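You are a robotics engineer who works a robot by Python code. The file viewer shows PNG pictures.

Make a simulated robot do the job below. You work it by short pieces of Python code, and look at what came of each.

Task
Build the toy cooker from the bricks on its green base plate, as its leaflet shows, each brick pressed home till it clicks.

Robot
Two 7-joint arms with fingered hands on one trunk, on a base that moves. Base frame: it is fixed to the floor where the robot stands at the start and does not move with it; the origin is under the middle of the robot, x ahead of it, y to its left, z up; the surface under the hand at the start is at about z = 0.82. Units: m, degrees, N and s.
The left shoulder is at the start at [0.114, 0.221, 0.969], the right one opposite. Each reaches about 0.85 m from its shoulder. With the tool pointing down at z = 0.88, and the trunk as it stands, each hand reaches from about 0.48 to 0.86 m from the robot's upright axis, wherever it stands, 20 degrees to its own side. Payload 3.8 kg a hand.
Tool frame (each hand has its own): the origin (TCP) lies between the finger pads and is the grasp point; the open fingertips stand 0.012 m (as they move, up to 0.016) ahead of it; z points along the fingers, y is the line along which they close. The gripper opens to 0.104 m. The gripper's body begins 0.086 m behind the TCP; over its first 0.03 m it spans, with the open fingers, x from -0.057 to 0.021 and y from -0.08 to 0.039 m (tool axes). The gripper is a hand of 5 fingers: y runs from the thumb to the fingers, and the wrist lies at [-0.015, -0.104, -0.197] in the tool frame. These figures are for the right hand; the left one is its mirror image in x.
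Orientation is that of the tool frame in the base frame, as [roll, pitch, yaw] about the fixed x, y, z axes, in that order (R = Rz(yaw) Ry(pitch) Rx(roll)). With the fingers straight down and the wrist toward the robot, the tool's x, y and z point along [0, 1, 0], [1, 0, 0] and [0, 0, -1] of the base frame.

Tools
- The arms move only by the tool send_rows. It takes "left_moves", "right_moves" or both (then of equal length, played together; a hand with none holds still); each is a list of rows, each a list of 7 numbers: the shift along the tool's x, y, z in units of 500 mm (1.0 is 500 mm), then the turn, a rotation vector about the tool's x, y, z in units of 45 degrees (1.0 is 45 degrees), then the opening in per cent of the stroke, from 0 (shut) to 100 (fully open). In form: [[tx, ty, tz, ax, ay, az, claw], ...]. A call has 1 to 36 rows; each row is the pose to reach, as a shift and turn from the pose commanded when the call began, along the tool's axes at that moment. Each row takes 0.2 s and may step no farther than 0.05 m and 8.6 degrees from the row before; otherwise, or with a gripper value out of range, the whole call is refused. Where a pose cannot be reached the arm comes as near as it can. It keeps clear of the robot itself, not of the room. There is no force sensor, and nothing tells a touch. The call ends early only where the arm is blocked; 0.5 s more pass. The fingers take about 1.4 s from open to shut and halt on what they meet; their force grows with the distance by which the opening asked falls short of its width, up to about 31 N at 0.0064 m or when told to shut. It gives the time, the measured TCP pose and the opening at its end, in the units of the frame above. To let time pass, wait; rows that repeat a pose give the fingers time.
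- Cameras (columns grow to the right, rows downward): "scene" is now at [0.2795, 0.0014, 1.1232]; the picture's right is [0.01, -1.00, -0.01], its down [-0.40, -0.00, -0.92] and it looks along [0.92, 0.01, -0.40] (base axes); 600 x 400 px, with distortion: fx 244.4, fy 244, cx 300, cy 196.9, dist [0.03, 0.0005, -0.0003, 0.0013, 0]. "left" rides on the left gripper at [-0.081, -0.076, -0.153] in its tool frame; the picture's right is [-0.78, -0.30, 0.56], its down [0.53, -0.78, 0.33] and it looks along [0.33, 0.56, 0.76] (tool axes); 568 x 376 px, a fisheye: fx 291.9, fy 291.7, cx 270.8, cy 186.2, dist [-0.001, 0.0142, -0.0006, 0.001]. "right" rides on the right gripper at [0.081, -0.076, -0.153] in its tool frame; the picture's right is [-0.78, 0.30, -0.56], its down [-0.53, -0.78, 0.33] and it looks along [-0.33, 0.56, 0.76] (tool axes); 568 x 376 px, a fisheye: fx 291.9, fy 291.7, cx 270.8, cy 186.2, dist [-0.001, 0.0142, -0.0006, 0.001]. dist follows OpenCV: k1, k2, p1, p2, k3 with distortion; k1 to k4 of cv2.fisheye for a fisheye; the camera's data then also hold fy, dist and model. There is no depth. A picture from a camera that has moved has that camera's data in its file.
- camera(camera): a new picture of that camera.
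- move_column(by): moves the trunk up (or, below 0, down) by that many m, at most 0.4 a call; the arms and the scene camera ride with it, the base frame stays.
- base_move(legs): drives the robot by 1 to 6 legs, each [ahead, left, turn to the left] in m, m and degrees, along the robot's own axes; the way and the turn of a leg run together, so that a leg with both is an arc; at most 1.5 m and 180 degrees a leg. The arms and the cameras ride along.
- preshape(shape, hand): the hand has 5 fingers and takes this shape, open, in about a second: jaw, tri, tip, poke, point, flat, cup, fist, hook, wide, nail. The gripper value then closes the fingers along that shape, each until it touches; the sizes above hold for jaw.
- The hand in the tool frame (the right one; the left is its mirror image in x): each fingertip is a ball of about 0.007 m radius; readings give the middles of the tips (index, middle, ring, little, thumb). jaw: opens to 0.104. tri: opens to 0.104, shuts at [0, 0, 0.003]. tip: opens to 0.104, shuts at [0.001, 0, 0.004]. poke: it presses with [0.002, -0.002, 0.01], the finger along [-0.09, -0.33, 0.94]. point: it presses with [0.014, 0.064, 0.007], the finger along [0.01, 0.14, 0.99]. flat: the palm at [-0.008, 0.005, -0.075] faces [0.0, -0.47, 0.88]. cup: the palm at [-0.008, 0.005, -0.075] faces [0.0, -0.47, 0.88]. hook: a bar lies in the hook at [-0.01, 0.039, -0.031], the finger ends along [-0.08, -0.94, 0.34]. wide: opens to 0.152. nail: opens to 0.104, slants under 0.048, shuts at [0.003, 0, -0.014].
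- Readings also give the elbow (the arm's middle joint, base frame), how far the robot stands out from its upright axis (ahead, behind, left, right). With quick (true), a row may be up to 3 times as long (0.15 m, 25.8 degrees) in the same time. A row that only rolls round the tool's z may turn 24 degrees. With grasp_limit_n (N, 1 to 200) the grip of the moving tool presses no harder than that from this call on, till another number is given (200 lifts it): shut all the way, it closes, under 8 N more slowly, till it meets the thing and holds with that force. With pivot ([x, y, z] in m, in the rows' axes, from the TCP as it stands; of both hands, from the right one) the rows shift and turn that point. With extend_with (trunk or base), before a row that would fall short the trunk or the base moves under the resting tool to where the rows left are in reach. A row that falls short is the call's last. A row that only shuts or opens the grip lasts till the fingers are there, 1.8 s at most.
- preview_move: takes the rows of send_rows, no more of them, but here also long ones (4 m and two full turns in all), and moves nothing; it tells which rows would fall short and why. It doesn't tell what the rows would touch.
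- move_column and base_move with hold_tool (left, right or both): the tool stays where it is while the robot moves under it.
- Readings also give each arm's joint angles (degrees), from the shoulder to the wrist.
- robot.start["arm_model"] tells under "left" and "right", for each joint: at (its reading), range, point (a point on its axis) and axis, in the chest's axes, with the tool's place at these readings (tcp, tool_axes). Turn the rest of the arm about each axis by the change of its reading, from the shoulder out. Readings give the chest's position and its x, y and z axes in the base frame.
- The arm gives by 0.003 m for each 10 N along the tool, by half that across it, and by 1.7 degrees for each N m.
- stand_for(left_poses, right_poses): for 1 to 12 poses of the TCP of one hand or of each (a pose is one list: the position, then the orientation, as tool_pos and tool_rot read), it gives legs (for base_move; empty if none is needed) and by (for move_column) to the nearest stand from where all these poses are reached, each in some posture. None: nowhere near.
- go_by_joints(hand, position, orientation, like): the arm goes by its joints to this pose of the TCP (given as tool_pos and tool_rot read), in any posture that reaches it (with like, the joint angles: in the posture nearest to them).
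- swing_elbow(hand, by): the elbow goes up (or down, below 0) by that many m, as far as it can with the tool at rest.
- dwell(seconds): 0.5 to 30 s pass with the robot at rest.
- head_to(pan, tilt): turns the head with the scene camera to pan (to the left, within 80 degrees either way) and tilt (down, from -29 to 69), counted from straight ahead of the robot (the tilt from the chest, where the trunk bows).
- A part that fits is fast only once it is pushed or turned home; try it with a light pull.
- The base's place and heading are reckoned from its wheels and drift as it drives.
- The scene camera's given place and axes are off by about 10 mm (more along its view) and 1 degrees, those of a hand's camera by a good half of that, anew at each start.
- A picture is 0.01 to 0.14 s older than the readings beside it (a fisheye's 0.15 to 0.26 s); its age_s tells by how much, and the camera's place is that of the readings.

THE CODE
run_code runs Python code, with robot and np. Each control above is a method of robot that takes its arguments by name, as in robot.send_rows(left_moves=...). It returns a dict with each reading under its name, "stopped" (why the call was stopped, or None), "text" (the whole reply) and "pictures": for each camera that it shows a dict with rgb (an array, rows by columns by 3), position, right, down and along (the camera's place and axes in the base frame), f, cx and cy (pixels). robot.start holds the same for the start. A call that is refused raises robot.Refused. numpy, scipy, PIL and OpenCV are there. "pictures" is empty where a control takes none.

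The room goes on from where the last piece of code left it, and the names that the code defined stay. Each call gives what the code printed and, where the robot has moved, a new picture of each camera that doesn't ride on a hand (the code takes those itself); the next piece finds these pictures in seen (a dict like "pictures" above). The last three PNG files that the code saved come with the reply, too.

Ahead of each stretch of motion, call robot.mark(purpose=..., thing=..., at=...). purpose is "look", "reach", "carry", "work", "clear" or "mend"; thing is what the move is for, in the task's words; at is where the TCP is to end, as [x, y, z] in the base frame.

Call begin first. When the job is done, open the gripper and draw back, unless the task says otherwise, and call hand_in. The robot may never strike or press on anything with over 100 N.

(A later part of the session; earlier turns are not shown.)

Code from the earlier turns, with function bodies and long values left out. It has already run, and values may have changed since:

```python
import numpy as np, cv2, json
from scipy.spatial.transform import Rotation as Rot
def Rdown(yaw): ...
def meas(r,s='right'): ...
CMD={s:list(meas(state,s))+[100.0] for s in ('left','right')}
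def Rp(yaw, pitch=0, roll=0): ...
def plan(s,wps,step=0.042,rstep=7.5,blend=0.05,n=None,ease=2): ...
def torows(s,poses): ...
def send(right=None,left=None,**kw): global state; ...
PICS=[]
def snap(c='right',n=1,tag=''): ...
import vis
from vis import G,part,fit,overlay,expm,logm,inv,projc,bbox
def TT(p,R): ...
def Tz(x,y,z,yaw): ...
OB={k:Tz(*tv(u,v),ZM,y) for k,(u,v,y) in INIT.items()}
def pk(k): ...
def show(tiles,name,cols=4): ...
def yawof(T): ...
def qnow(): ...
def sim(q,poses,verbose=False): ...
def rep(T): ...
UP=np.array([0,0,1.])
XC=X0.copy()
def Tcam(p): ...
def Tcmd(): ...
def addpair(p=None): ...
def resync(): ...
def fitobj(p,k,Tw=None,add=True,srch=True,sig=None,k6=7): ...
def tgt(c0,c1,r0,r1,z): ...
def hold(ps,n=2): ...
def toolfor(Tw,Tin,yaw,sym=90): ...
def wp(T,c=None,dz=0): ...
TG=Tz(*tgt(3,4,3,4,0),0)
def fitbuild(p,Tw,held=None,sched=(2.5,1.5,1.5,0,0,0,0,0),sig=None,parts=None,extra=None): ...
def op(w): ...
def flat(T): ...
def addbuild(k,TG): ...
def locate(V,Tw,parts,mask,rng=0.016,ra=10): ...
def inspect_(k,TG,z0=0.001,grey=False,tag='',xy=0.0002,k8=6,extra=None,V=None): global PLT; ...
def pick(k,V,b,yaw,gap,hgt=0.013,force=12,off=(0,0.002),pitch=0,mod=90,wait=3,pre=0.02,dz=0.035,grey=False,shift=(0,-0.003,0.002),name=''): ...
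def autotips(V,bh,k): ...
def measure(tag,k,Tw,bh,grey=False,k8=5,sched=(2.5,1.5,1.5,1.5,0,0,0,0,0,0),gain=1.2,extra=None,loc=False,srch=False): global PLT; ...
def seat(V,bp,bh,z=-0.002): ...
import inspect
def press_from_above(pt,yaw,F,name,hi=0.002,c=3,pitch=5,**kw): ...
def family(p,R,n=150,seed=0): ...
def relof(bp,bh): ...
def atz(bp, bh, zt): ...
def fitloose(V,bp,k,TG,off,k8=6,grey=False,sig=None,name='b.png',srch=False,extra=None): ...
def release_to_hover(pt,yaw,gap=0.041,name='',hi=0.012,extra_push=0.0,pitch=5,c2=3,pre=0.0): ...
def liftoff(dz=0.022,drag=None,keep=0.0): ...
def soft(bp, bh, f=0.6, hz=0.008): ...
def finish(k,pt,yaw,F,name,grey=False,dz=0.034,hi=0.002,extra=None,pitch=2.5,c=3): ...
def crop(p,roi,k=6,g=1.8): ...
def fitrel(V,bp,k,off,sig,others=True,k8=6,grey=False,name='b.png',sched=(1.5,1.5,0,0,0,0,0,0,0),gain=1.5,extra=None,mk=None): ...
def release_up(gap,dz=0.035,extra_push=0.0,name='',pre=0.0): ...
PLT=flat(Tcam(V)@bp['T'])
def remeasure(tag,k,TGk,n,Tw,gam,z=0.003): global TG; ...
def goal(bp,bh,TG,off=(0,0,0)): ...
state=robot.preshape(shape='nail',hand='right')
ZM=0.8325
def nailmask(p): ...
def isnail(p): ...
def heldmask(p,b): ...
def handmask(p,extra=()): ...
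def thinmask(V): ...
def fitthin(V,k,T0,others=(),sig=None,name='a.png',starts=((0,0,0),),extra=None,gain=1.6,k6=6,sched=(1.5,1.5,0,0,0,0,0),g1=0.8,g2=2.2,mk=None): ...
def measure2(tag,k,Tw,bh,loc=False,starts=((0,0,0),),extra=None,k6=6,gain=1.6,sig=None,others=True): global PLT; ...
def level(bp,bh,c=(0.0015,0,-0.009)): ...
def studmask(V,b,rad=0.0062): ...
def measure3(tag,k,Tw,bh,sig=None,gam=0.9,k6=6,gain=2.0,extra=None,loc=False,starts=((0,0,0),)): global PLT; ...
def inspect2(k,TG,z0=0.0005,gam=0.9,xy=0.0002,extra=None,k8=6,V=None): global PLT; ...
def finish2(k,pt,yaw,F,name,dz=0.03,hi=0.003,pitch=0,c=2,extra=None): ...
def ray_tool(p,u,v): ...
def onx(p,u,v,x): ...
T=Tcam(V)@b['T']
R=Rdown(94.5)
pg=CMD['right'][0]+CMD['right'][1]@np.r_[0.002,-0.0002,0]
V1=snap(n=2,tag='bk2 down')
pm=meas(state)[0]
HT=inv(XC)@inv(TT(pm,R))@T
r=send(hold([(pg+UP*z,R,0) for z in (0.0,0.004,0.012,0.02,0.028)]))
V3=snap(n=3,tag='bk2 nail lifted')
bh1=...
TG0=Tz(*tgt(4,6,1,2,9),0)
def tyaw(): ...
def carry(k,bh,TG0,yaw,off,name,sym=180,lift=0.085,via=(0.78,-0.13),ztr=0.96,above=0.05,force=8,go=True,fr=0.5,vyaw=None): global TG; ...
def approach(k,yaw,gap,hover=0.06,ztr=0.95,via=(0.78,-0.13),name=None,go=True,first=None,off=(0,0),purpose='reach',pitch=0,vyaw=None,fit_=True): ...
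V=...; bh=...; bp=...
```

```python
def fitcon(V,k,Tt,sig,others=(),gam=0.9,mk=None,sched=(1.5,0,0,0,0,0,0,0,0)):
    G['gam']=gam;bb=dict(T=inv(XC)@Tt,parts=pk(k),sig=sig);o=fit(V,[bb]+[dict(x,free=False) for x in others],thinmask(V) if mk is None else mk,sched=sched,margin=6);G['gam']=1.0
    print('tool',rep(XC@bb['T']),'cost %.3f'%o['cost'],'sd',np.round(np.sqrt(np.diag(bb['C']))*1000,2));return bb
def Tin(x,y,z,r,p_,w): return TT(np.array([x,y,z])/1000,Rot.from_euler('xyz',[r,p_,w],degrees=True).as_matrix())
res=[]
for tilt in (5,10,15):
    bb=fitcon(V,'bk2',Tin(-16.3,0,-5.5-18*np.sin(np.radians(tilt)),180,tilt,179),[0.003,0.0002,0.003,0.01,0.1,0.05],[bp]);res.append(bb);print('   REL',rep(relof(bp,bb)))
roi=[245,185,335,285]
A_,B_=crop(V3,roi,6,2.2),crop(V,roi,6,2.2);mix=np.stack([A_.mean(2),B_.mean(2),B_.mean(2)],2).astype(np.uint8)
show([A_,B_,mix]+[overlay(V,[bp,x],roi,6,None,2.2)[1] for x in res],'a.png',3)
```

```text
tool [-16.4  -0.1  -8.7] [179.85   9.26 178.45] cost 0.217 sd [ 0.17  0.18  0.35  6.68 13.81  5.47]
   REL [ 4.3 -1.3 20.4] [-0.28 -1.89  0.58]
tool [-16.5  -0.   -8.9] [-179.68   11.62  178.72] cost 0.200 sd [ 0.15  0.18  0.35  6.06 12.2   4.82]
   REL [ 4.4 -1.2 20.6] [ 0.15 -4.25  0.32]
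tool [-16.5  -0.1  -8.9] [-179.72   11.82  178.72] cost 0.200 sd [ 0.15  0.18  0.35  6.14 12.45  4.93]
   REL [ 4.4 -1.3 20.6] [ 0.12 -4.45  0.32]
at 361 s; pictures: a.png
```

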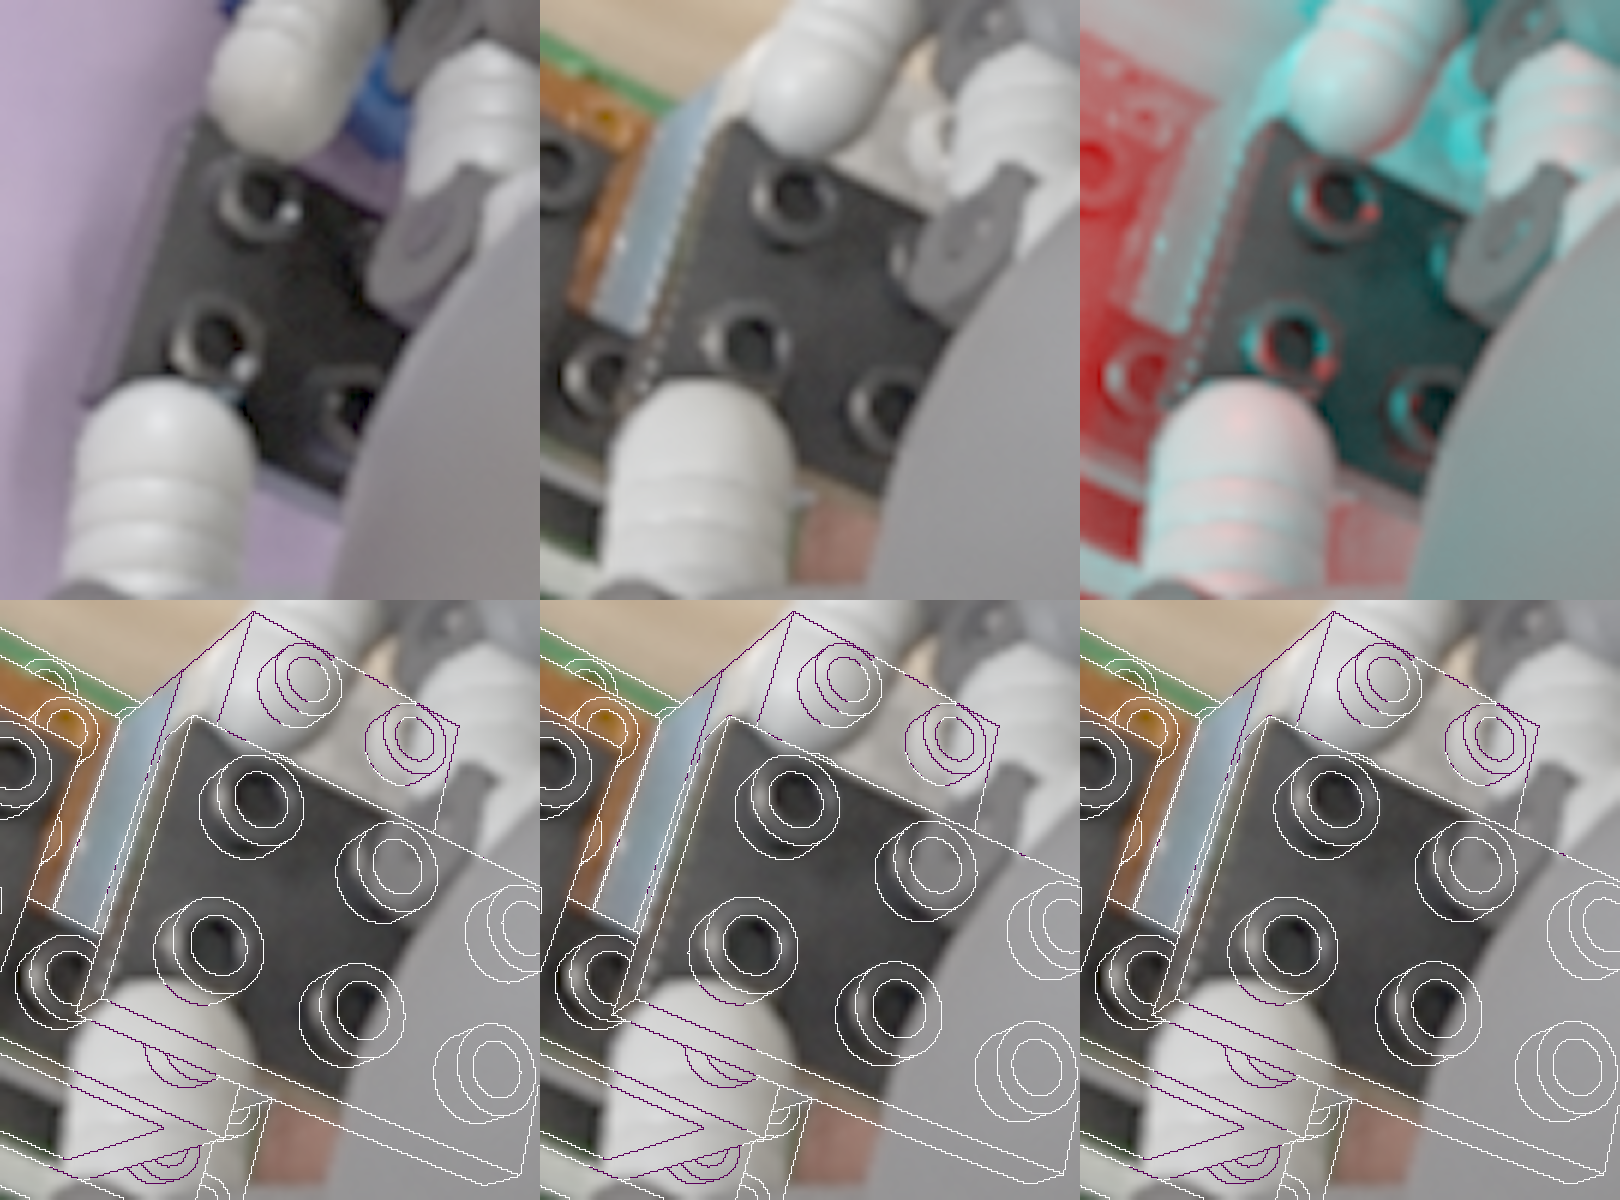

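```python
bh=res[2];BT=np.array([-0.0003,0.0007,0])
def measure4(tag,k,Tw,Tt,sig,k6=7,gain=2.2,gam=0.9):
    global PLT
    V=snap(n=3,tag=tag);G['gam']=1.0;hb=dict(T=inv(XC)@Tt,parts=pk(k))
    bp,o1,mk1=fitbuild(V,Tw,hb,sched=(2.5,1.5,1.5,0,0,0,0,0));PLT=flat(Tcam(V)@bp['T'])
    bh=fitcon(V,k,Tt,sig,[bp],gam=gam)
    roi=np.array(bbox(V,bh['T'],bh['parts'],6))+[-30,-8,-15,0];roi=list(np.clip(roi,0,[568,376,568,376]))
    show(list(overlay(V,[bp,bh],roi,min(k6,880//(roi[2]-roi[0])),None,gain)),'b.png')
    print('REL',rep(relof(bp,bh)));return V,bp,bh
Tg=goal(bp,bh,TG,(0.0002,0,0.005));Tp=goal(bp,bh,TG,(0.002,0,0.010));Tq=goal(bp,bh,TG,(0.0015,0,0.0055));Tw=Tcam(V)@bp['T'];c=0
print(sim(qnow(),[wp(Tp,c),wp(Tg,c)])[1])
send(hold(plan('right',[wp(Tp,c)],step=0.006,rstep=3,ease=1)+[wp(Tq,c),wp(Tg,c)]))
SG=[0.003,0.0002,0.003,0.01,0.06,0.05]
V,bp,bh=measure4('bk2 al','bk2',Tw,XC@bh['T'],SG);print(state['right_fingertips'])
```

```text
bad 0 minelbow 1.008 margin 15 end elbow [ 0.346 -0.475  1.008] q [ 132  132 -102   96   91  -71  -14]
right t 362.4 pos [ 0.7548 -0.4828  0.8837] err mm [ 0.4  0.3 -0.2] rot err [-0.27 -0.06  0.2 ] w 0.0264 elbow [0.3445, -0.4728, 1.0081] q [131.6, 131.9, -101.2, 96.1, 91.1, -70.8, -13.8]
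build world [ 766.6 -475.4  827.1] [ -0.19  -0.26 -80.54] cost 0.369 sd [0.05 0.06 0.11 0.81 0.91 0.88] step [-0.   -0.01  0.01  0.04 -0.   -0.06]
tool [-16.3  -0.2  -8.3] [-178.31    9.65 -179.16] cost 0.143 sd [ 0.22  0.18  0.4   6.4  16.06  6.32]
REL [-0.3  0.6  4.9] [ 1.32  2.   -2.2 ]
[[0.0023, 0.0204, -0.0136], [-0.0079, -0.003, -0.0579], [-0.0252, -0.0049, -0.0647], [-0.037, -0.0063, -0.0687], [0.0033, -0.0216, -0.0147]]
at 362 s; pictures: scene, b.png
```

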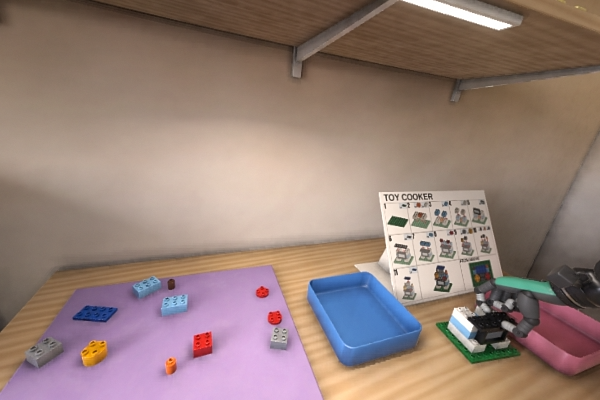

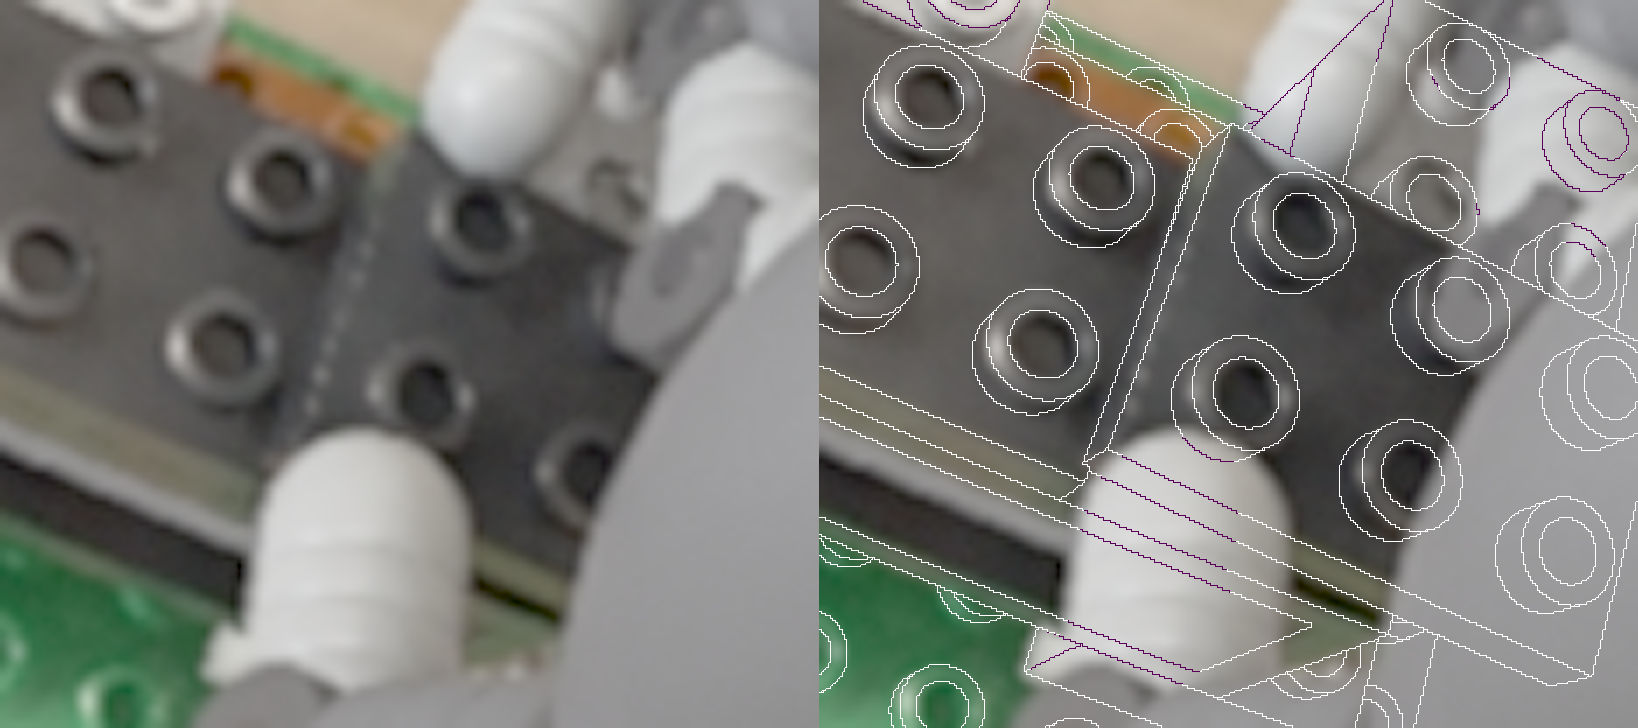

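```python
Vo=[p for p in PICS if p['tag']=='bk2 over'][-1]
roi=[245,185,335,285]
A_,B_=crop(Vo,roi,6,2.4),crop(V,roi,6,2.4);mix=np.stack([A_.mean(2),B_.mean(2),B_.mean(2)],2).astype(np.uint8)
r2=[]
for w in (178.7,180.8):
    for gam in (0.6,0.9):
        bb=fitcon(V,'bk2',Tin(-16.4,-0.1,-8.7,180,11,w),[0.003,0.0002,0.003,0.01,0.06,0.05],[bp],gam=gam,sched=(0,)*8);r2.append(bb);print('   REL',rep(relof(bp,bb)))
show([A_,B_,mix]+[overlay(V,[bp,x],roi,6,None,2.4)[1] for x in (res[2],r2[0],r2[3])],'a.png',3)
```

```text
tool [-15.9  -0.3  -8.2] [-178.8     8.74 -179.73] cost 0.235 sd [ 0.25  0.17  0.4   6.43 16.24  6.57]
   REL [-0.7  0.5  5. ] [ 0.95  2.91 -1.64]
tool [-16.   -0.3  -8.3] [-178.58    9.25 -179.44] cost 0.140 sd [ 0.23  0.17  0.39  6.28 16.01  6.25]
   REL [-0.6  0.5  5. ] [ 1.11  2.4  -1.93]
tool [-15.9  -0.4  -8.3] [-178.98    8.79 -179.69] cost 0.236 sd [ 0.25  0.17  0.39  6.41 16.36  6.58]
   REL [-0.7  0.5  5. ] [ 0.76  2.86 -1.68]
tool [-16.   -0.4  -8.4] [-178.76    9.38 -179.41] cost 0.139 sd [ 0.22  0.17  0.39  6.17 15.65  6.22]
   REL [-0.6  0.5  5.1] [ 0.92  2.27 -1.95]
at 362 s; pictures: a.png
```

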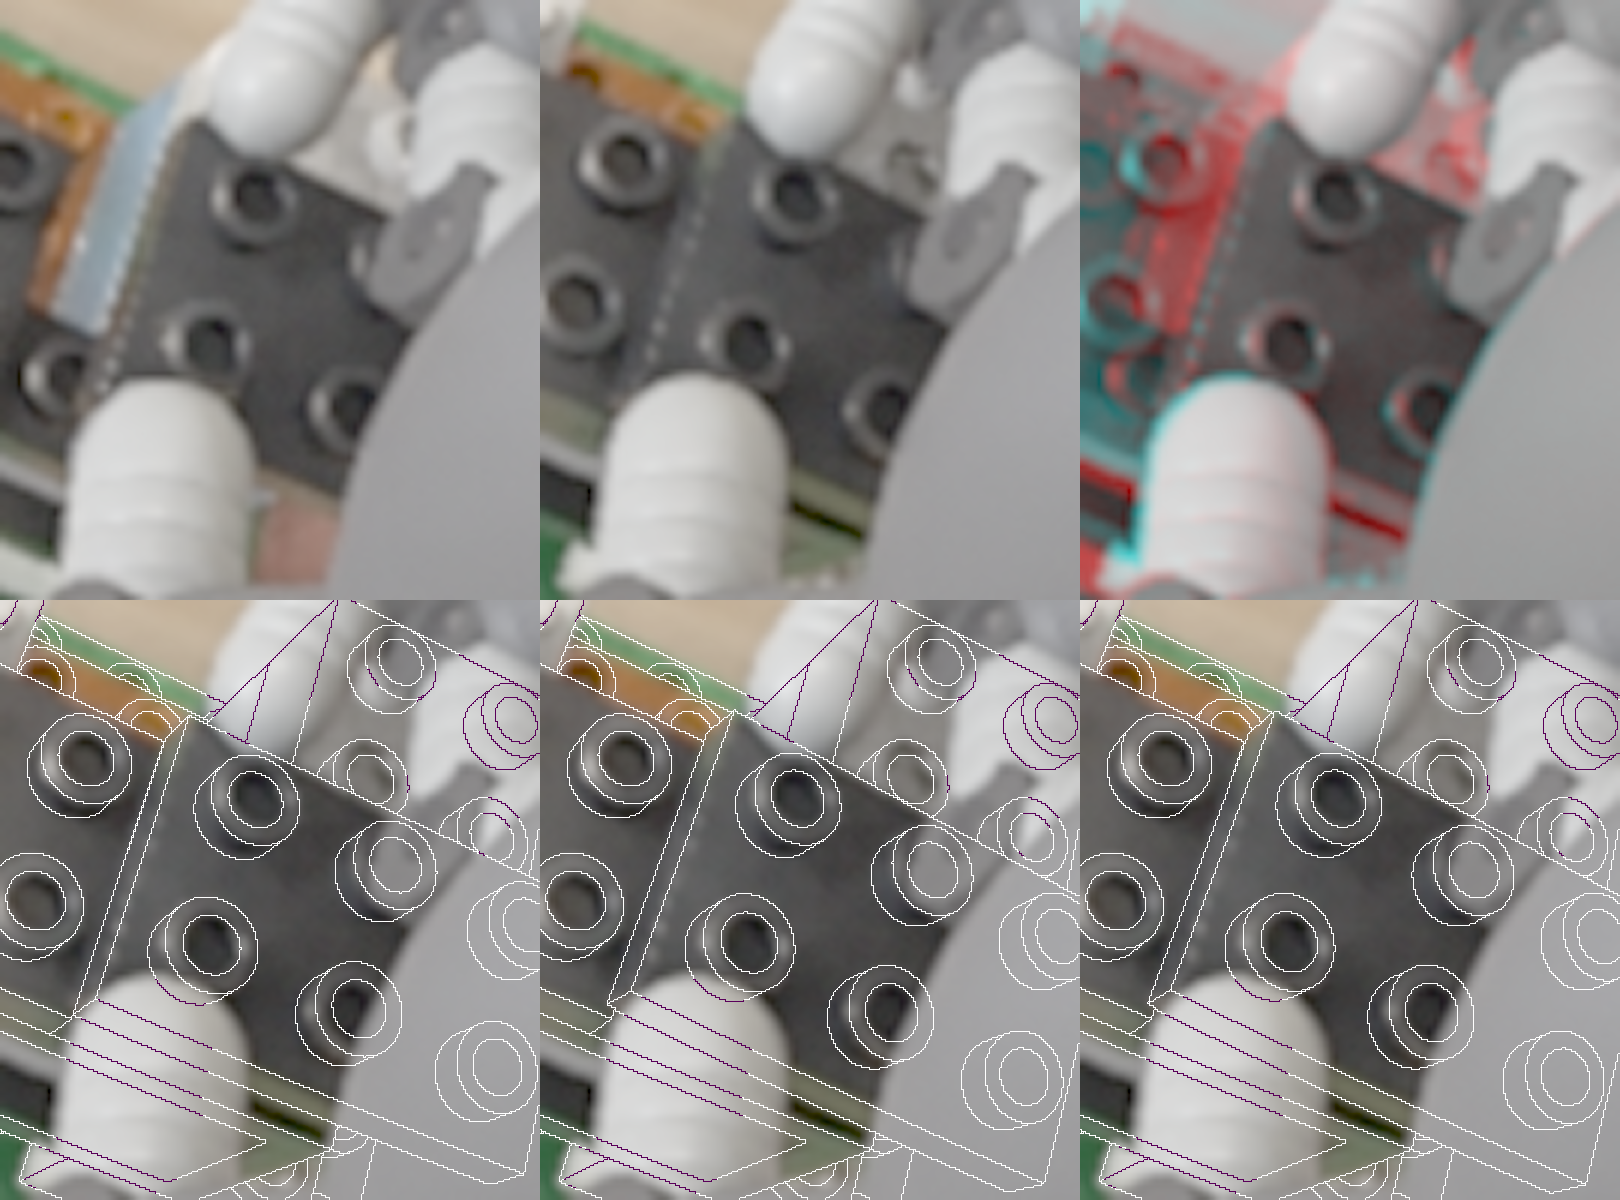

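```python
print(rep(relof(bp,res[2])))
p,R,c=CMD['right'];ex,ey=PLT[:3,0],PLT[:3,1]
robot.mark(purpose='work',thing='set the second black 2x3 plate onto its studs',at=[float(x) for x in p-0.004*UP])
send(hold([(p-UP*0.0012,R,c),(p-UP*0.003,R,c),(p-UP*0.005,R,c)]))
V,bp,bh=measure4('bk2 seat','bk2',PLT,XC@res[2]['T'],[0.001,0.0002,0.002,0.02,0.04,0.008]);print(state['right_fingertips'])
```

```text
[0.  0.8 5.5] [ 0.34 -0.17 -0.11]
right t 363.5 pos [ 0.7546 -0.4826  0.881 ] err mm [0.2 0.5 2.1] rot err [-0.27 -0.06  0.3 ] w 0.0269 elbow [0.3452, -0.4748, 1.0065] q [131.6, 132.1, -101.8, 95.9, 91.1, -70.3, -14.2]
build world [ 767.3 -475.   826.6] [ -0.18  -0.14 -80.71] cost 0.373 sd [0.05 0.06 0.11 0.82 0.9  0.86] step [-0.   -0.    0.   -0.    0.01 -0.11]
tool [-15.6   0.1 -10.6] [179.43   9.24 179.48] cost 0.121 sd [ 0.2   0.18  0.37  6.93 12.34  5.01]
REL [-1.7  0.5  4.6] [-0.61  2.36 -0.76]
[[0.0023, 0.0204, -0.0136], [-0.0079, -0.003, -0.0579], [-0.0252, -0.0049, -0.0647], [-0.037, -0.0063, -0.0687], [0.0033, -0.0216, -0.0147]]
at 364 s; pictures: scene, b.png
```

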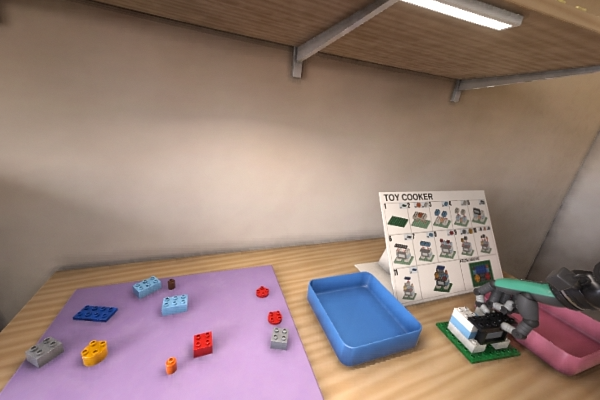

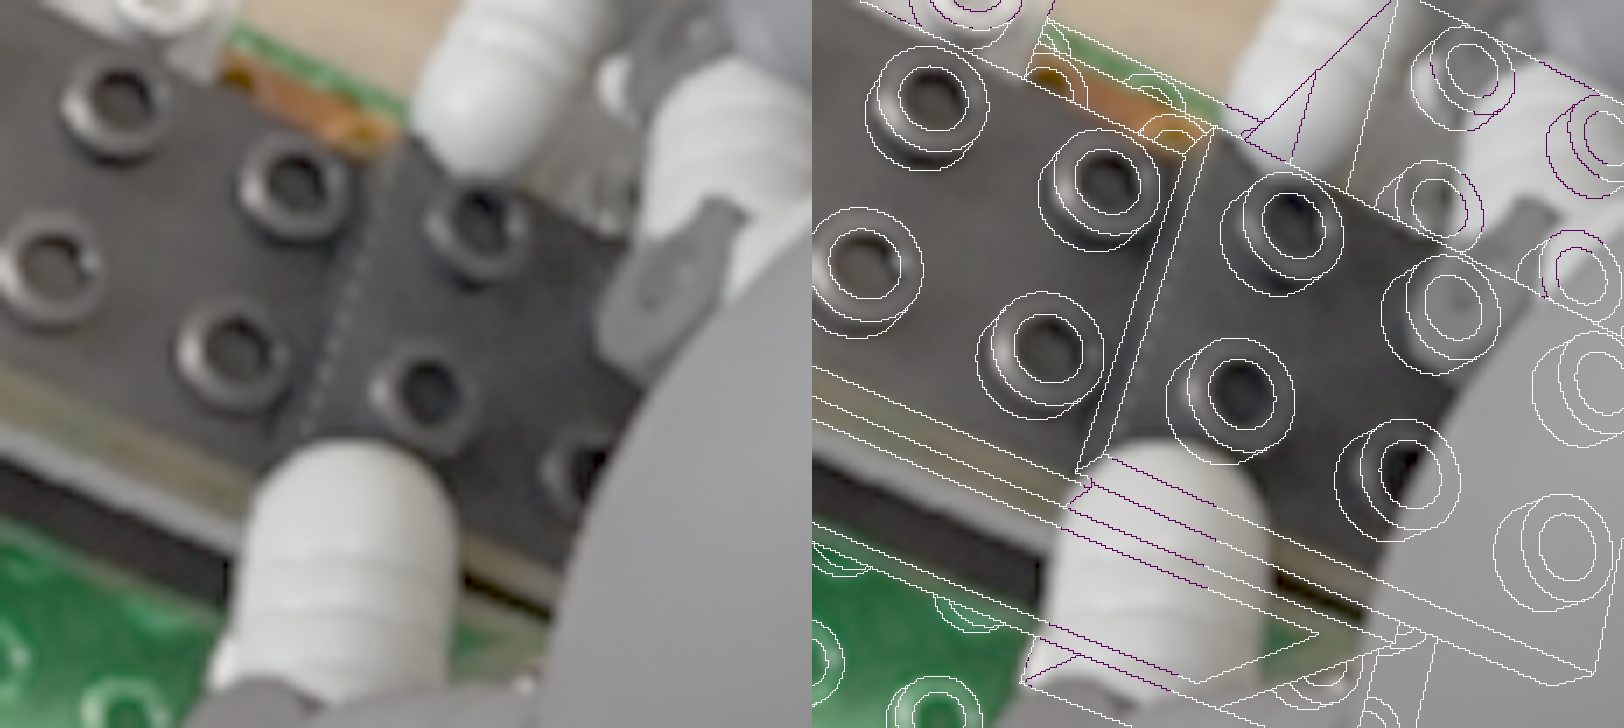

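```python
p,R,c=CMD['right'];robot.mark(purpose='mend',thing='set the second black 2x3 plate beside the first',at=[float(x) for x in p+0.002*ex])
q1=p+UP*0.0042;q2=q1+0.0032*ex+0.0003*ey;q3=q2-UP*0.0026
send(hold([(p+UP*0.0025,R,c),(q1+0.001*ex,R,c),(q2,R,c),(q2,R,c),(q3,R,c)]))
V,bp,bh=measure4('bk2 al2','bk2',PLT,XC@bh['T'],[0.002,0.0002,0.002,0.02,0.04,0.02]);print(state['right_fingertips'])
```

```text
right t 365.0 pos [ 0.7555 -0.4858  0.8828] err mm [0.3 0.4 2.3] rot err [-0.27 -0.06  0.2 ] w 0.0264 elbow [0.345, -0.4732, 1.0052] q [131.4, 131.7, -101.4, 95.2, 91.4, -70.5, -14.5]
build world [ 768.8 -475.5  827. ] [ -0.03  -0.25 -80.72] cost 0.368 sd [0.05 0.06 0.1  0.83 0.88 0.85] step [ 0.    0.   -0.   -0.01  0.02 -0.02]
tool [-16.2  -0.2 -11. ] [-177.09   10.76 -179.1 ] cost 0.232 sd [ 0.3   0.18  0.54 13.67 18.6   7.62]
REL [2.5 0.3 5.3] [ 2.56  0.85 -2.26]
[[0.0023, 0.0204, -0.0136], [-0.0079, -0.003, -0.0579], [-0.0252, -0.0049, -0.0647], [-0.037, -0.0063, -0.0687], [0.0033, -0.0216, -0.0147]]
at 365 s; pictures: scene, b.png
```

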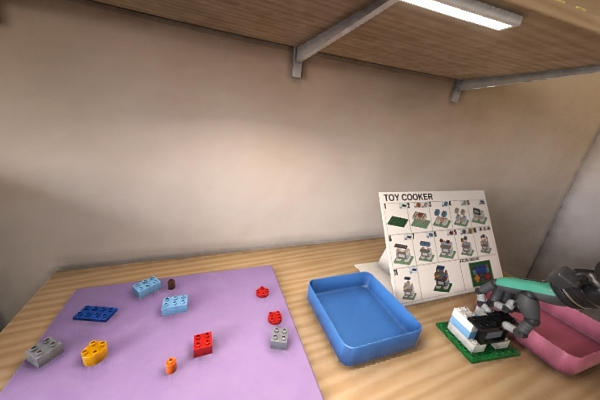

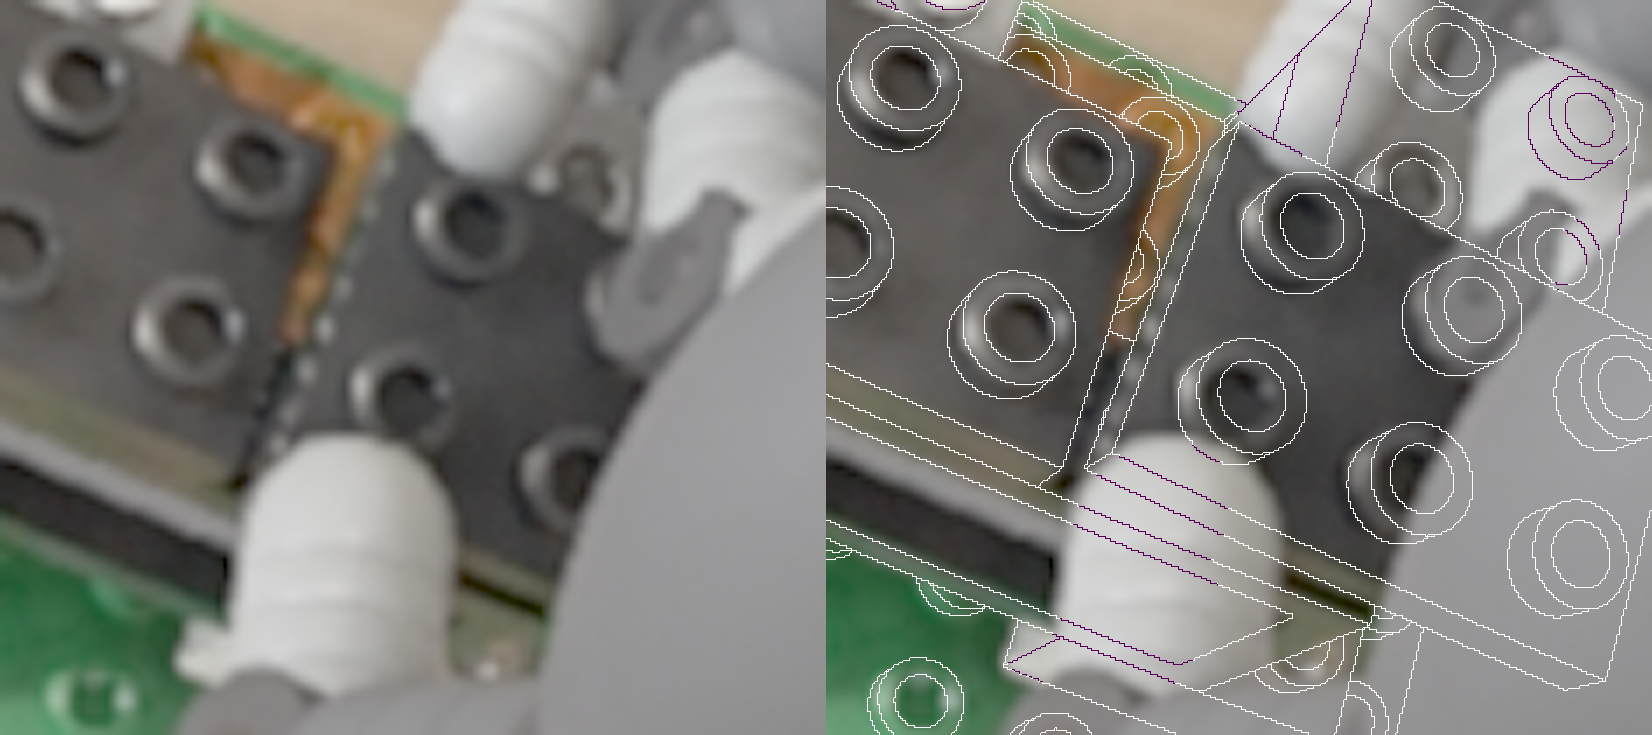

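```python
def holecentre(V,uv0,r=5.5):
    g=V['f32'].mean(2);k=8;x0,y0=int(uv0[0])-10,int(uv0[1])-10
    P_=cv2.resize(g[y0:y0+21,x0:x0+21],None,fx=k,fy=k,interpolation=cv2.INTER_CUBIC);P_=np.log(np.clip(P_,5,None))
    yy,xx=np.mgrid[-60:61,-60:61];rr=np.hypot(xx,yy)/k
    K=(rr<3.6)/(rr<3.6).sum()-((rr>4.8)&(rr<7))/((rr>4.8)&(rr<7)).sum()
    S=cv2.filter2D(P_,-1,K.astype(np.float32),borderType=cv2.BORDER_REPLICATE)
    c=np.array([(uv0[0]-x0+0.5)*k,(uv0[1]-y0+0.5)*k]);yy,xx=np.mgrid[:S.shape[0],:S.shape[1]];S=np.where(np.hypot(xx-c[0],yy-c[1])<3*k,S,9)
    j=np.unravel_index(S.argmin(),S.shape);return np.array([x0+(j[1]+0.5)/k-0.5,y0+(j[0]+0.5)/k-0.5])
def rayat(V,uv):
    D=vis.raytab(V);x,y=uv[0]*3+1,uv[1]*3+1;i,j=int(y),int(x);fy,fx=y-i,x-j
    return (D[i,j]*(1-fx)*(1-fy)+D[i,j+1]*fx*(1-fy)+D[i+1,j]*(1-fx)*fy+D[i+1,j+1]*fx*fy).astype(float)
def onz(V,bp,uv,z):
    Ti=inv(bp['T']);o=Ti[:3,3];d=Ti[:3,:3]@rayat(V,uv);return (o+d*(z-o[2])/d[2])[:2],d[:2]/-d[2]
def studrep(V,bp,bh,held,refs,zref,zb):
    for (c_,r_) in refs:
        X=np.r_[tgt(c_,c_,r_,r_,0)[:2],zref];uv=holecentre(V,projc(V,(bp['T']@np.r_[X,1])[:3])[0]);q,d=onz(V,bp,uv,zref);print('   ref',c_,r_,np.round((q-X[:2])*1000,2),np.round(uv,1))
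    for (c_,r_) in held:
        X=np.r_[tgt(c_,c_,r_,r_,0)[:2],zref];Xl=inv(TG)@np.r_[X,1];uv=holecentre(V,projc(V,(bh['T']@Xl)[:3])[0]);q,d=onz(V,bp,uv,zref+zb);print('   held',c_,r_,np.round((q-X[:2])*1000,2),'per mm lower',np.round(d,2),np.round(uv,1))
for tg in ('bk2 al','bk2 seat','bk2 al2'):
    Vx=[p for p in PICS if p['tag']==tg][-1];bpx,_,_=fitbuild(Vx,PLT,bh,sched=(2.5,1.5,1.5,0,0,0,0,0))
    print(tg,'tcp in plate',rep(inv(bpx['T'])@inv(XC)))
    studrep(Vx,bpx,bh if tg!='bk2 al' else res[2],[(4,1),(4,2),(5,1)],[(2,1),(2,2),(3,1),(3,2)],10*G['hp']+G['hs'],0.0042)
```

```text
build world [ 766.5 -475.4  827.1] [ -0.2   -0.23 -80.55] cost 0.368 sd [0.05 0.06 0.11 0.81 0.92 0.89] step [-0.   -0.01  0.    0.02 -0.03 -0.09]
bk2 al tcp in plate [  6.1 -14.8  57.7] [-179.81  -11.62  178.6 ]
   ref 2 1 [-0.35  0.42] [224.3 221.9]
   ref 2 2 [-0.16  0.14] [234.2 199.1]
   ref 3 1 [-0.08  0.19] [250.6 234.3]
   ref 3 2 [-0.18  0.14] [258.8 210.7]
   held 4 1 [-0.19  1.36] per mm lower [0.32 0.46] [279.1 241.6]
   held 4 2 [-0.04  2.54] per mm lower [0.32 0.58] [286.9 216.1]
   held 5 1 [-0.61  0.76] per mm lower [0.43 0.45] [302.6 252.8]
build world [ 767.3 -475.   826.6] [ -0.19  -0.12 -80.74] cost 0.368 sd [0.05 0.06 0.11 0.8  0.88 0.85] step [-0.   -0.01  0.    0.    0.02 -0.1 ]
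bk2 seat tcp in plate [  4.9 -15.2  54.9] [-179.86  -11.58  178.73]
   ref 2 1 [-0.38  0.28] [227.7 220.6]
   ref 2 2 [-0.07  0.27] [237.9 197.2]
   ref 3 1 [-0.18  0.16] [254.2 232.9]
   ref 3 2 [-0.02  0.1 ] [262.8 209.3]
   held 4 1 [-1.26  1.52] per mm lower [0.33 0.47] [281.6 239.3]
   held 4 2 [-1.26  2.32] per mm lower [0.33 0.59] [289.1 214.1]
   held 5 1 [-2.14  0.87] per mm lower [0.43 0.47] [304.6 250.6]
build world [ 768.8 -475.5  827. ] [ -0.03  -0.25 -80.73] cost 0.364 sd [0.05 0.06 0.1  0.81 0.88 0.85] step [-0.   -0.01  0.01  0.04 -0.02 -0.12]
bk2 al2 tcp in plate [  8.5 -15.   55.5] [-179.83  -11.62  178.61]
   ref 2 1 [-0.19  0.43] [221.8 218.4]
   ref 2 2 [-0.26  0.19] [231.6 195.2]
   ref 3 1 [-0.14  0.19] [248.1 230.9]
   ref 3 2 [-0.15  0.14] [256.7 207.2]
   held 4 1 [1.07 0.29] per mm lower [0.32 0.46] [278.6 240.9]
   held 4 2 [1.93 1.57] per mm lower [0.32 0.58] [287.7 215.4]
   held 5 1 [ 0.9  -0.32] per mm lower [0.43 0.46] [302.8 252.6]
at 365 s; pictures: none, as the robot has not moved
```

```python
p,R,c=CMD['right'];piv=p+R@np.array([0.0025,0,-0.008]);Rz_=Rot.from_rotvec([0,0,np.radians(1.7)]).as_matrix()
R2=Rz_@R;p2=piv+Rz_@(p-piv)-0.0022*ex-0.0005*ey
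send(hold([((p+p2)/2,R2,c),(p2,R2,c)]))
V,bp,bh=measure4('bk2 al3','bk2',PLT,Tin(-16.4,0.3,-8.3,180,11,179.5),[0.002,0.0002,0.002,0.02,0.04,0.02])
print('tcp in plate',rep(inv(bp['T'])@inv(XC)))
studrep(V,bp,bh,[(4,1),(4,2),(5,1)],[(3,1),(3,2)],10*G['hp']+G['hs'],0.0042)
```

```text
right t 365.9 pos [ 0.7559 -0.4846  0.883 ] err mm [ 1.5 -0.5  2.5] rot err [ 0.06 -0.21 -0.04] w 0.0267 elbow [0.3488, -0.4767, 1.0077] q [131.7, 131.4, -101.6, 94.4, 92.7, -71.0, -16.3]
build world [ 767.6 -474.8  827.1] [ -0.    -0.17 -80.7 ] cost 0.364 sd [0.05 0.06 0.11 0.83 0.92 0.91] step [-0.   -0.01  0.01  0.12 -0.1  -0.24]
tool [-16.    0.1 -10.7] [-176.53   13.24 -179.68] cost 0.217 sd [ 0.19  0.18  0.57 11.92 16.24  5.99]
REL [1.2 1.2 4.7] [ 3.44 -1.22 -0.13]
tcp in plate [  7.4 -15.   55.1] [ 179.97  -12.02 -179.82]
   ref 3 1 [-0.28  0.1 ] [249.4 230.7]
   ref 3 2 [-0.06 -0.  ] [258.9 207.6]
   held 4 1 [0.56 0.49] per mm lower [0.3  0.48] [279.3 240.6]
   held 4 2 [0.91 1.6 ] per mm lower [0.3 0.6] [288.2 215.3]
   held 5 1 [0.32 0.64] per mm lower [0.41 0.48] [303.7 251.6]
at 366 s; pictures: scene, b.png
```

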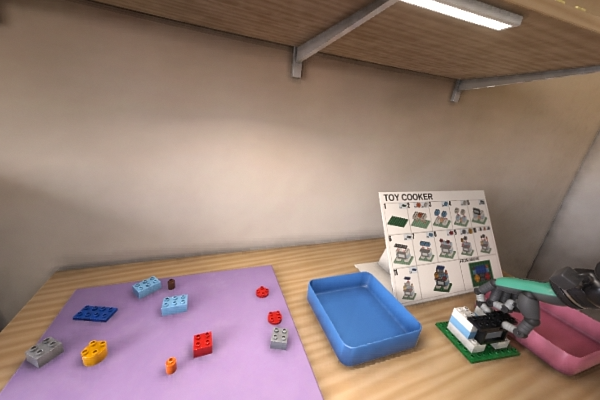

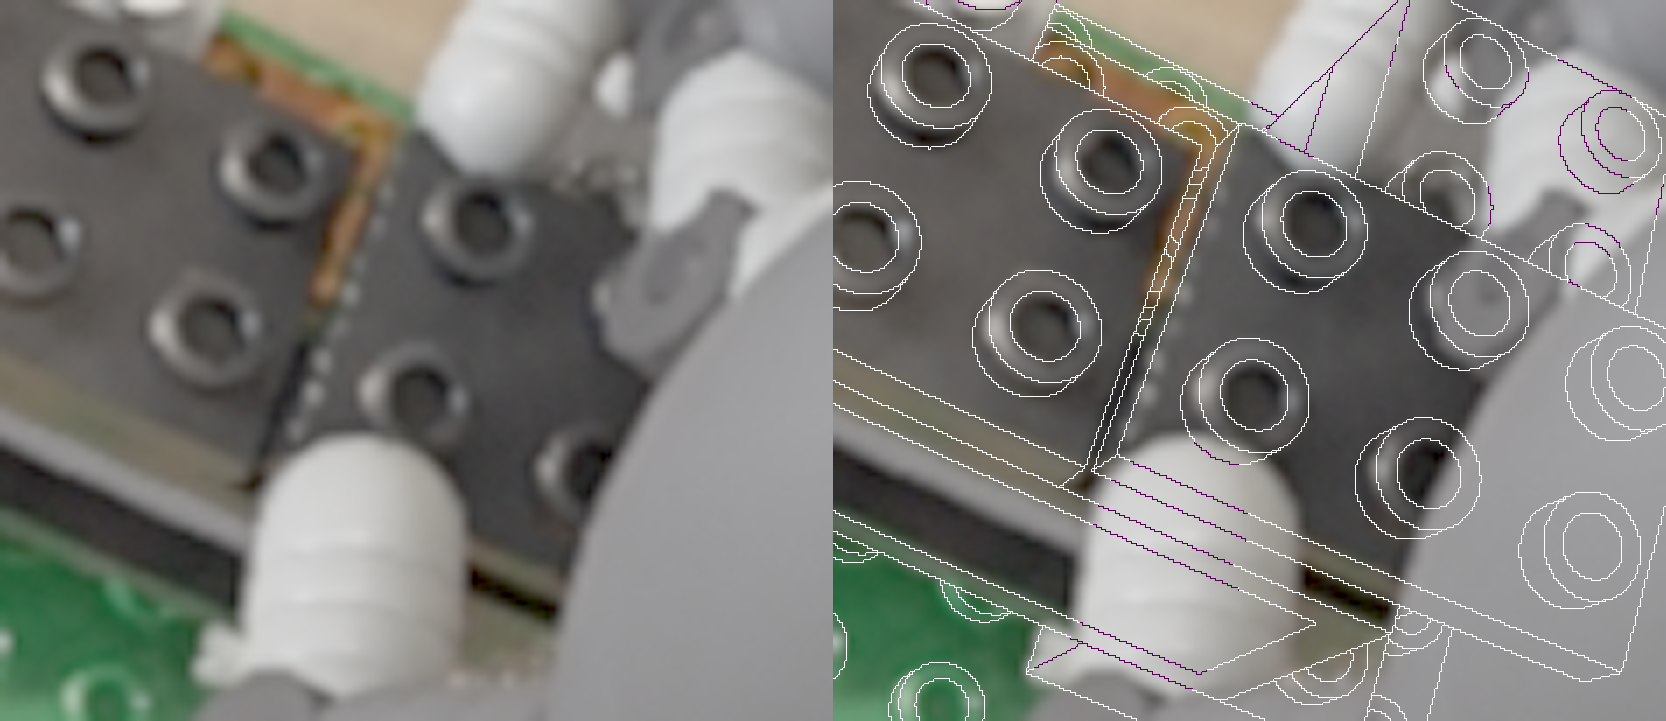

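```python
p,R,c=CMD['right'];p2=p+UP*0.0022-0.0004*ex+0.0002*ey
send(hold([(p2,R,c)]))
V,bp,bh=measure4('bk2 al4','bk2',PLT,Tin(-16.4,0.3,-8.3,180,11,179.5),[0.002,0.0002,0.002,0.02,0.04,0.02])
print('tcp in plate',rep(inv(bp['T'])@inv(XC)))
studrep(V,bp,bh,[(4,1),(4,2),(5,1)],[(3,1),(3,2)],10*G['hp']+G['hs'],0.0042)
```

```text
right t 366.6 pos [ 0.7544 -0.4839  0.8842] err mm [-0.1 -0.2  1.5] rot err [ 0.14 -0.09 -0.02] w 0.0259 elbow [0.348, -0.4755, 1.0077] q [131.6, 131.4, -101.5, 94.6, 92.7, -71.1, -16.1]
build world [ 768.  -474.4  829. ] [ -0.09  -0.34 -80.68] cost 0.363 sd [0.05 0.06 0.1  0.81 0.89 0.86] step [ 0.   -0.01  0.01 -0.01 -0.07 -0.08]
tool [-15.9   0.  -10.5] [-176.58   12.23  179.59] cost 0.241 sd [ 0.26  0.18  0.6  12.22 20.15  7.12]
REL [0.2 1.3 4.9] [ 3.45 -0.12  0.6 ]
tcp in plate [  6.4 -14.9  55.6] [-179.95  -12.11 -179.82]
   ref 3 1 [-0.28  0.07] [250.6 232.1]
   ref 3 2 [-0.02 -0.01] [260.1 208.9]
   held 4 1 [0.01 0.41] per mm lower [0.3  0.47] [279.4 241.6]
   held 4 2 [0.38 1.71] per mm lower [0.3  0.59] [288.4 216.1]
   held 5 1 [-0.03  0.85] per mm lower [0.41 0.47] [304.2 252.2]
at 367 s; pictures: scene, b.png
```

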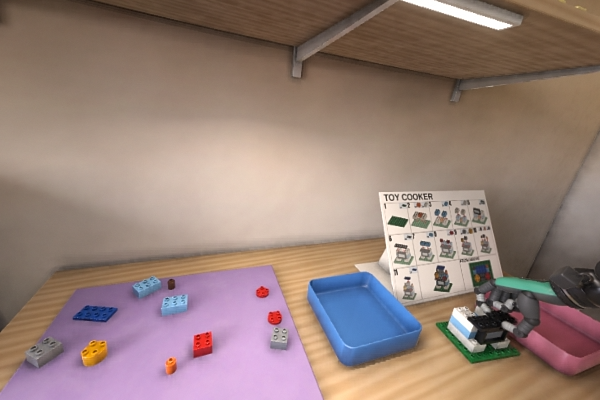

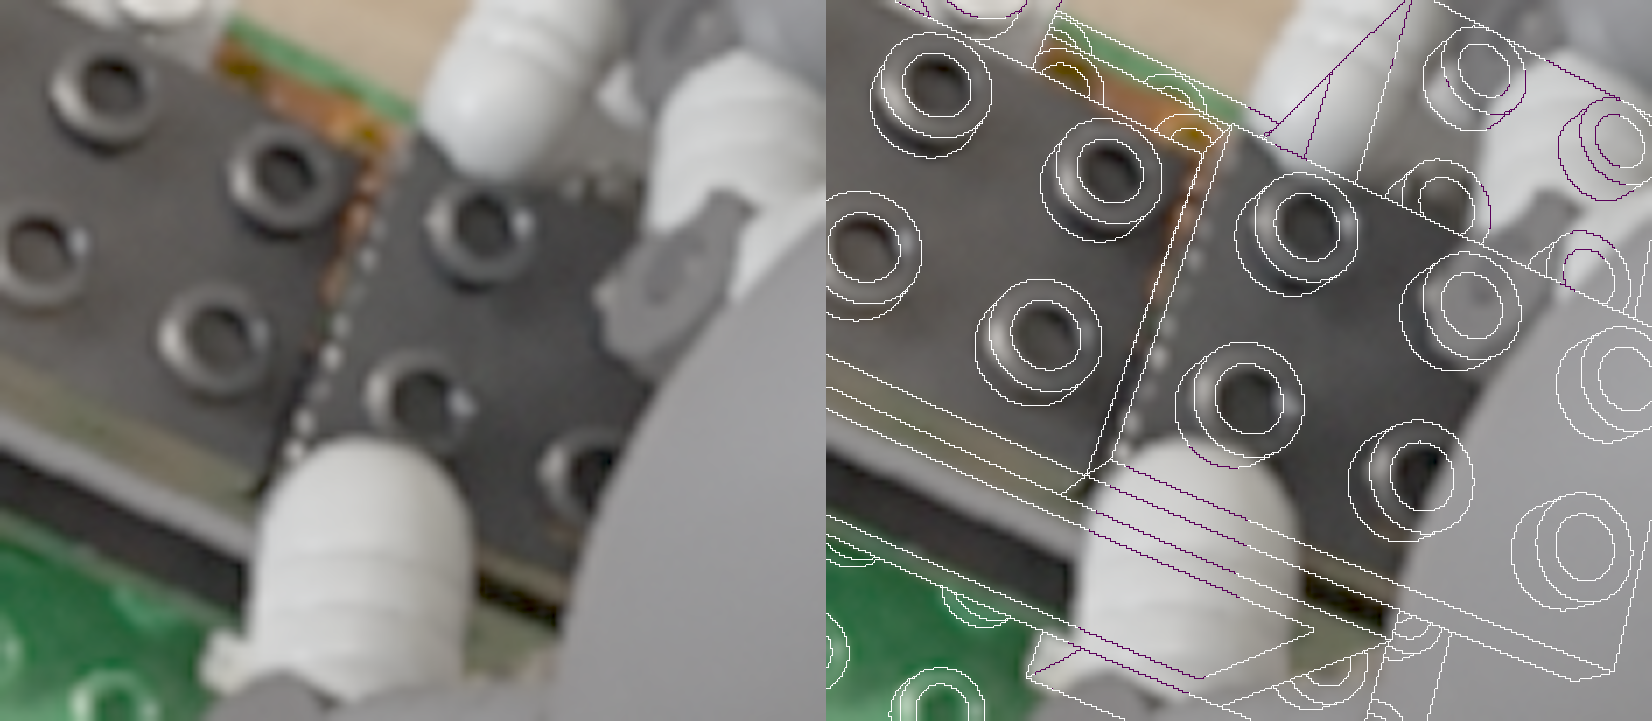

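```python
p,R,c=CMD['right'];p2=p-0.0002*ex-0.0011*ey
send(hold([(p2+UP*0.0003,R,c),(p2+UP*0.0003,R,c),(p2-UP*0.0015,R,c),(p2-UP*0.003,R,c)]))
V,bp,bh=measure4('bk2 seat2','bk2',PLT,Tin(-16.4,0.3,-8.3,180,11,179.5),[0.002,0.0002,0.002,0.02,0.04,0.02])
print('tcp in plate',rep(inv(bp['T'])@inv(XC)))
studrep(V,bp,bh,[(4,1),(4,2),(5,1)],[(3,1),(3,2)],10*G['hp']+G['hs'],0.003)
```

```text
right t 367.9 pos [ 0.7535 -0.4825  0.8809] err mm [0.1 1.2 1.2] rot err [ 0.06 -0.21 -0.04] w 0.0259 elbow [0.3474, -0.4754, 1.0036] q [133.7, 132.0, -102.7, 94.8, 91.1, -71.6, -16.3]
build world [ 767.9 -475.1  827.4] [ -0.18  -0.12 -80.59] cost 0.383 sd [0.05 0.06 0.1  0.81 0.89 0.85] step [ 0.   -0.01  0.01  0.01 -0.04 -0.05]
tool [-17.1  -0.2 -12.2] [-176.19   14.92 -178.72] cost 0.287 sd [ 0.28  0.17  0.53 13.09 18.57  7.07]
REL [ 1.2 -0.3  4.5] [ 3.56 -2.97 -1.22]
tcp in plate [  6.  -16.2  53.7] [ 179.98  -11.96 -179.97]
   ref 3 1 [-0.25  0.16] [253.3 229.2]
   ref 3 2 [-0.2   0.21] [262.4 205.7]
   held 4 1 [-0.97 -1.42] per mm lower [0.3  0.47] [278.9 241.6]
   held 4 2 [-0.3  0. ] per mm lower [0.31 0.59] [288.4 215.9]
   held 5 1 [-0.86 -0.98] per mm lower [0.42 0.47] [304.1 252.3]
at 368 s; pictures: scene, b.png
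```

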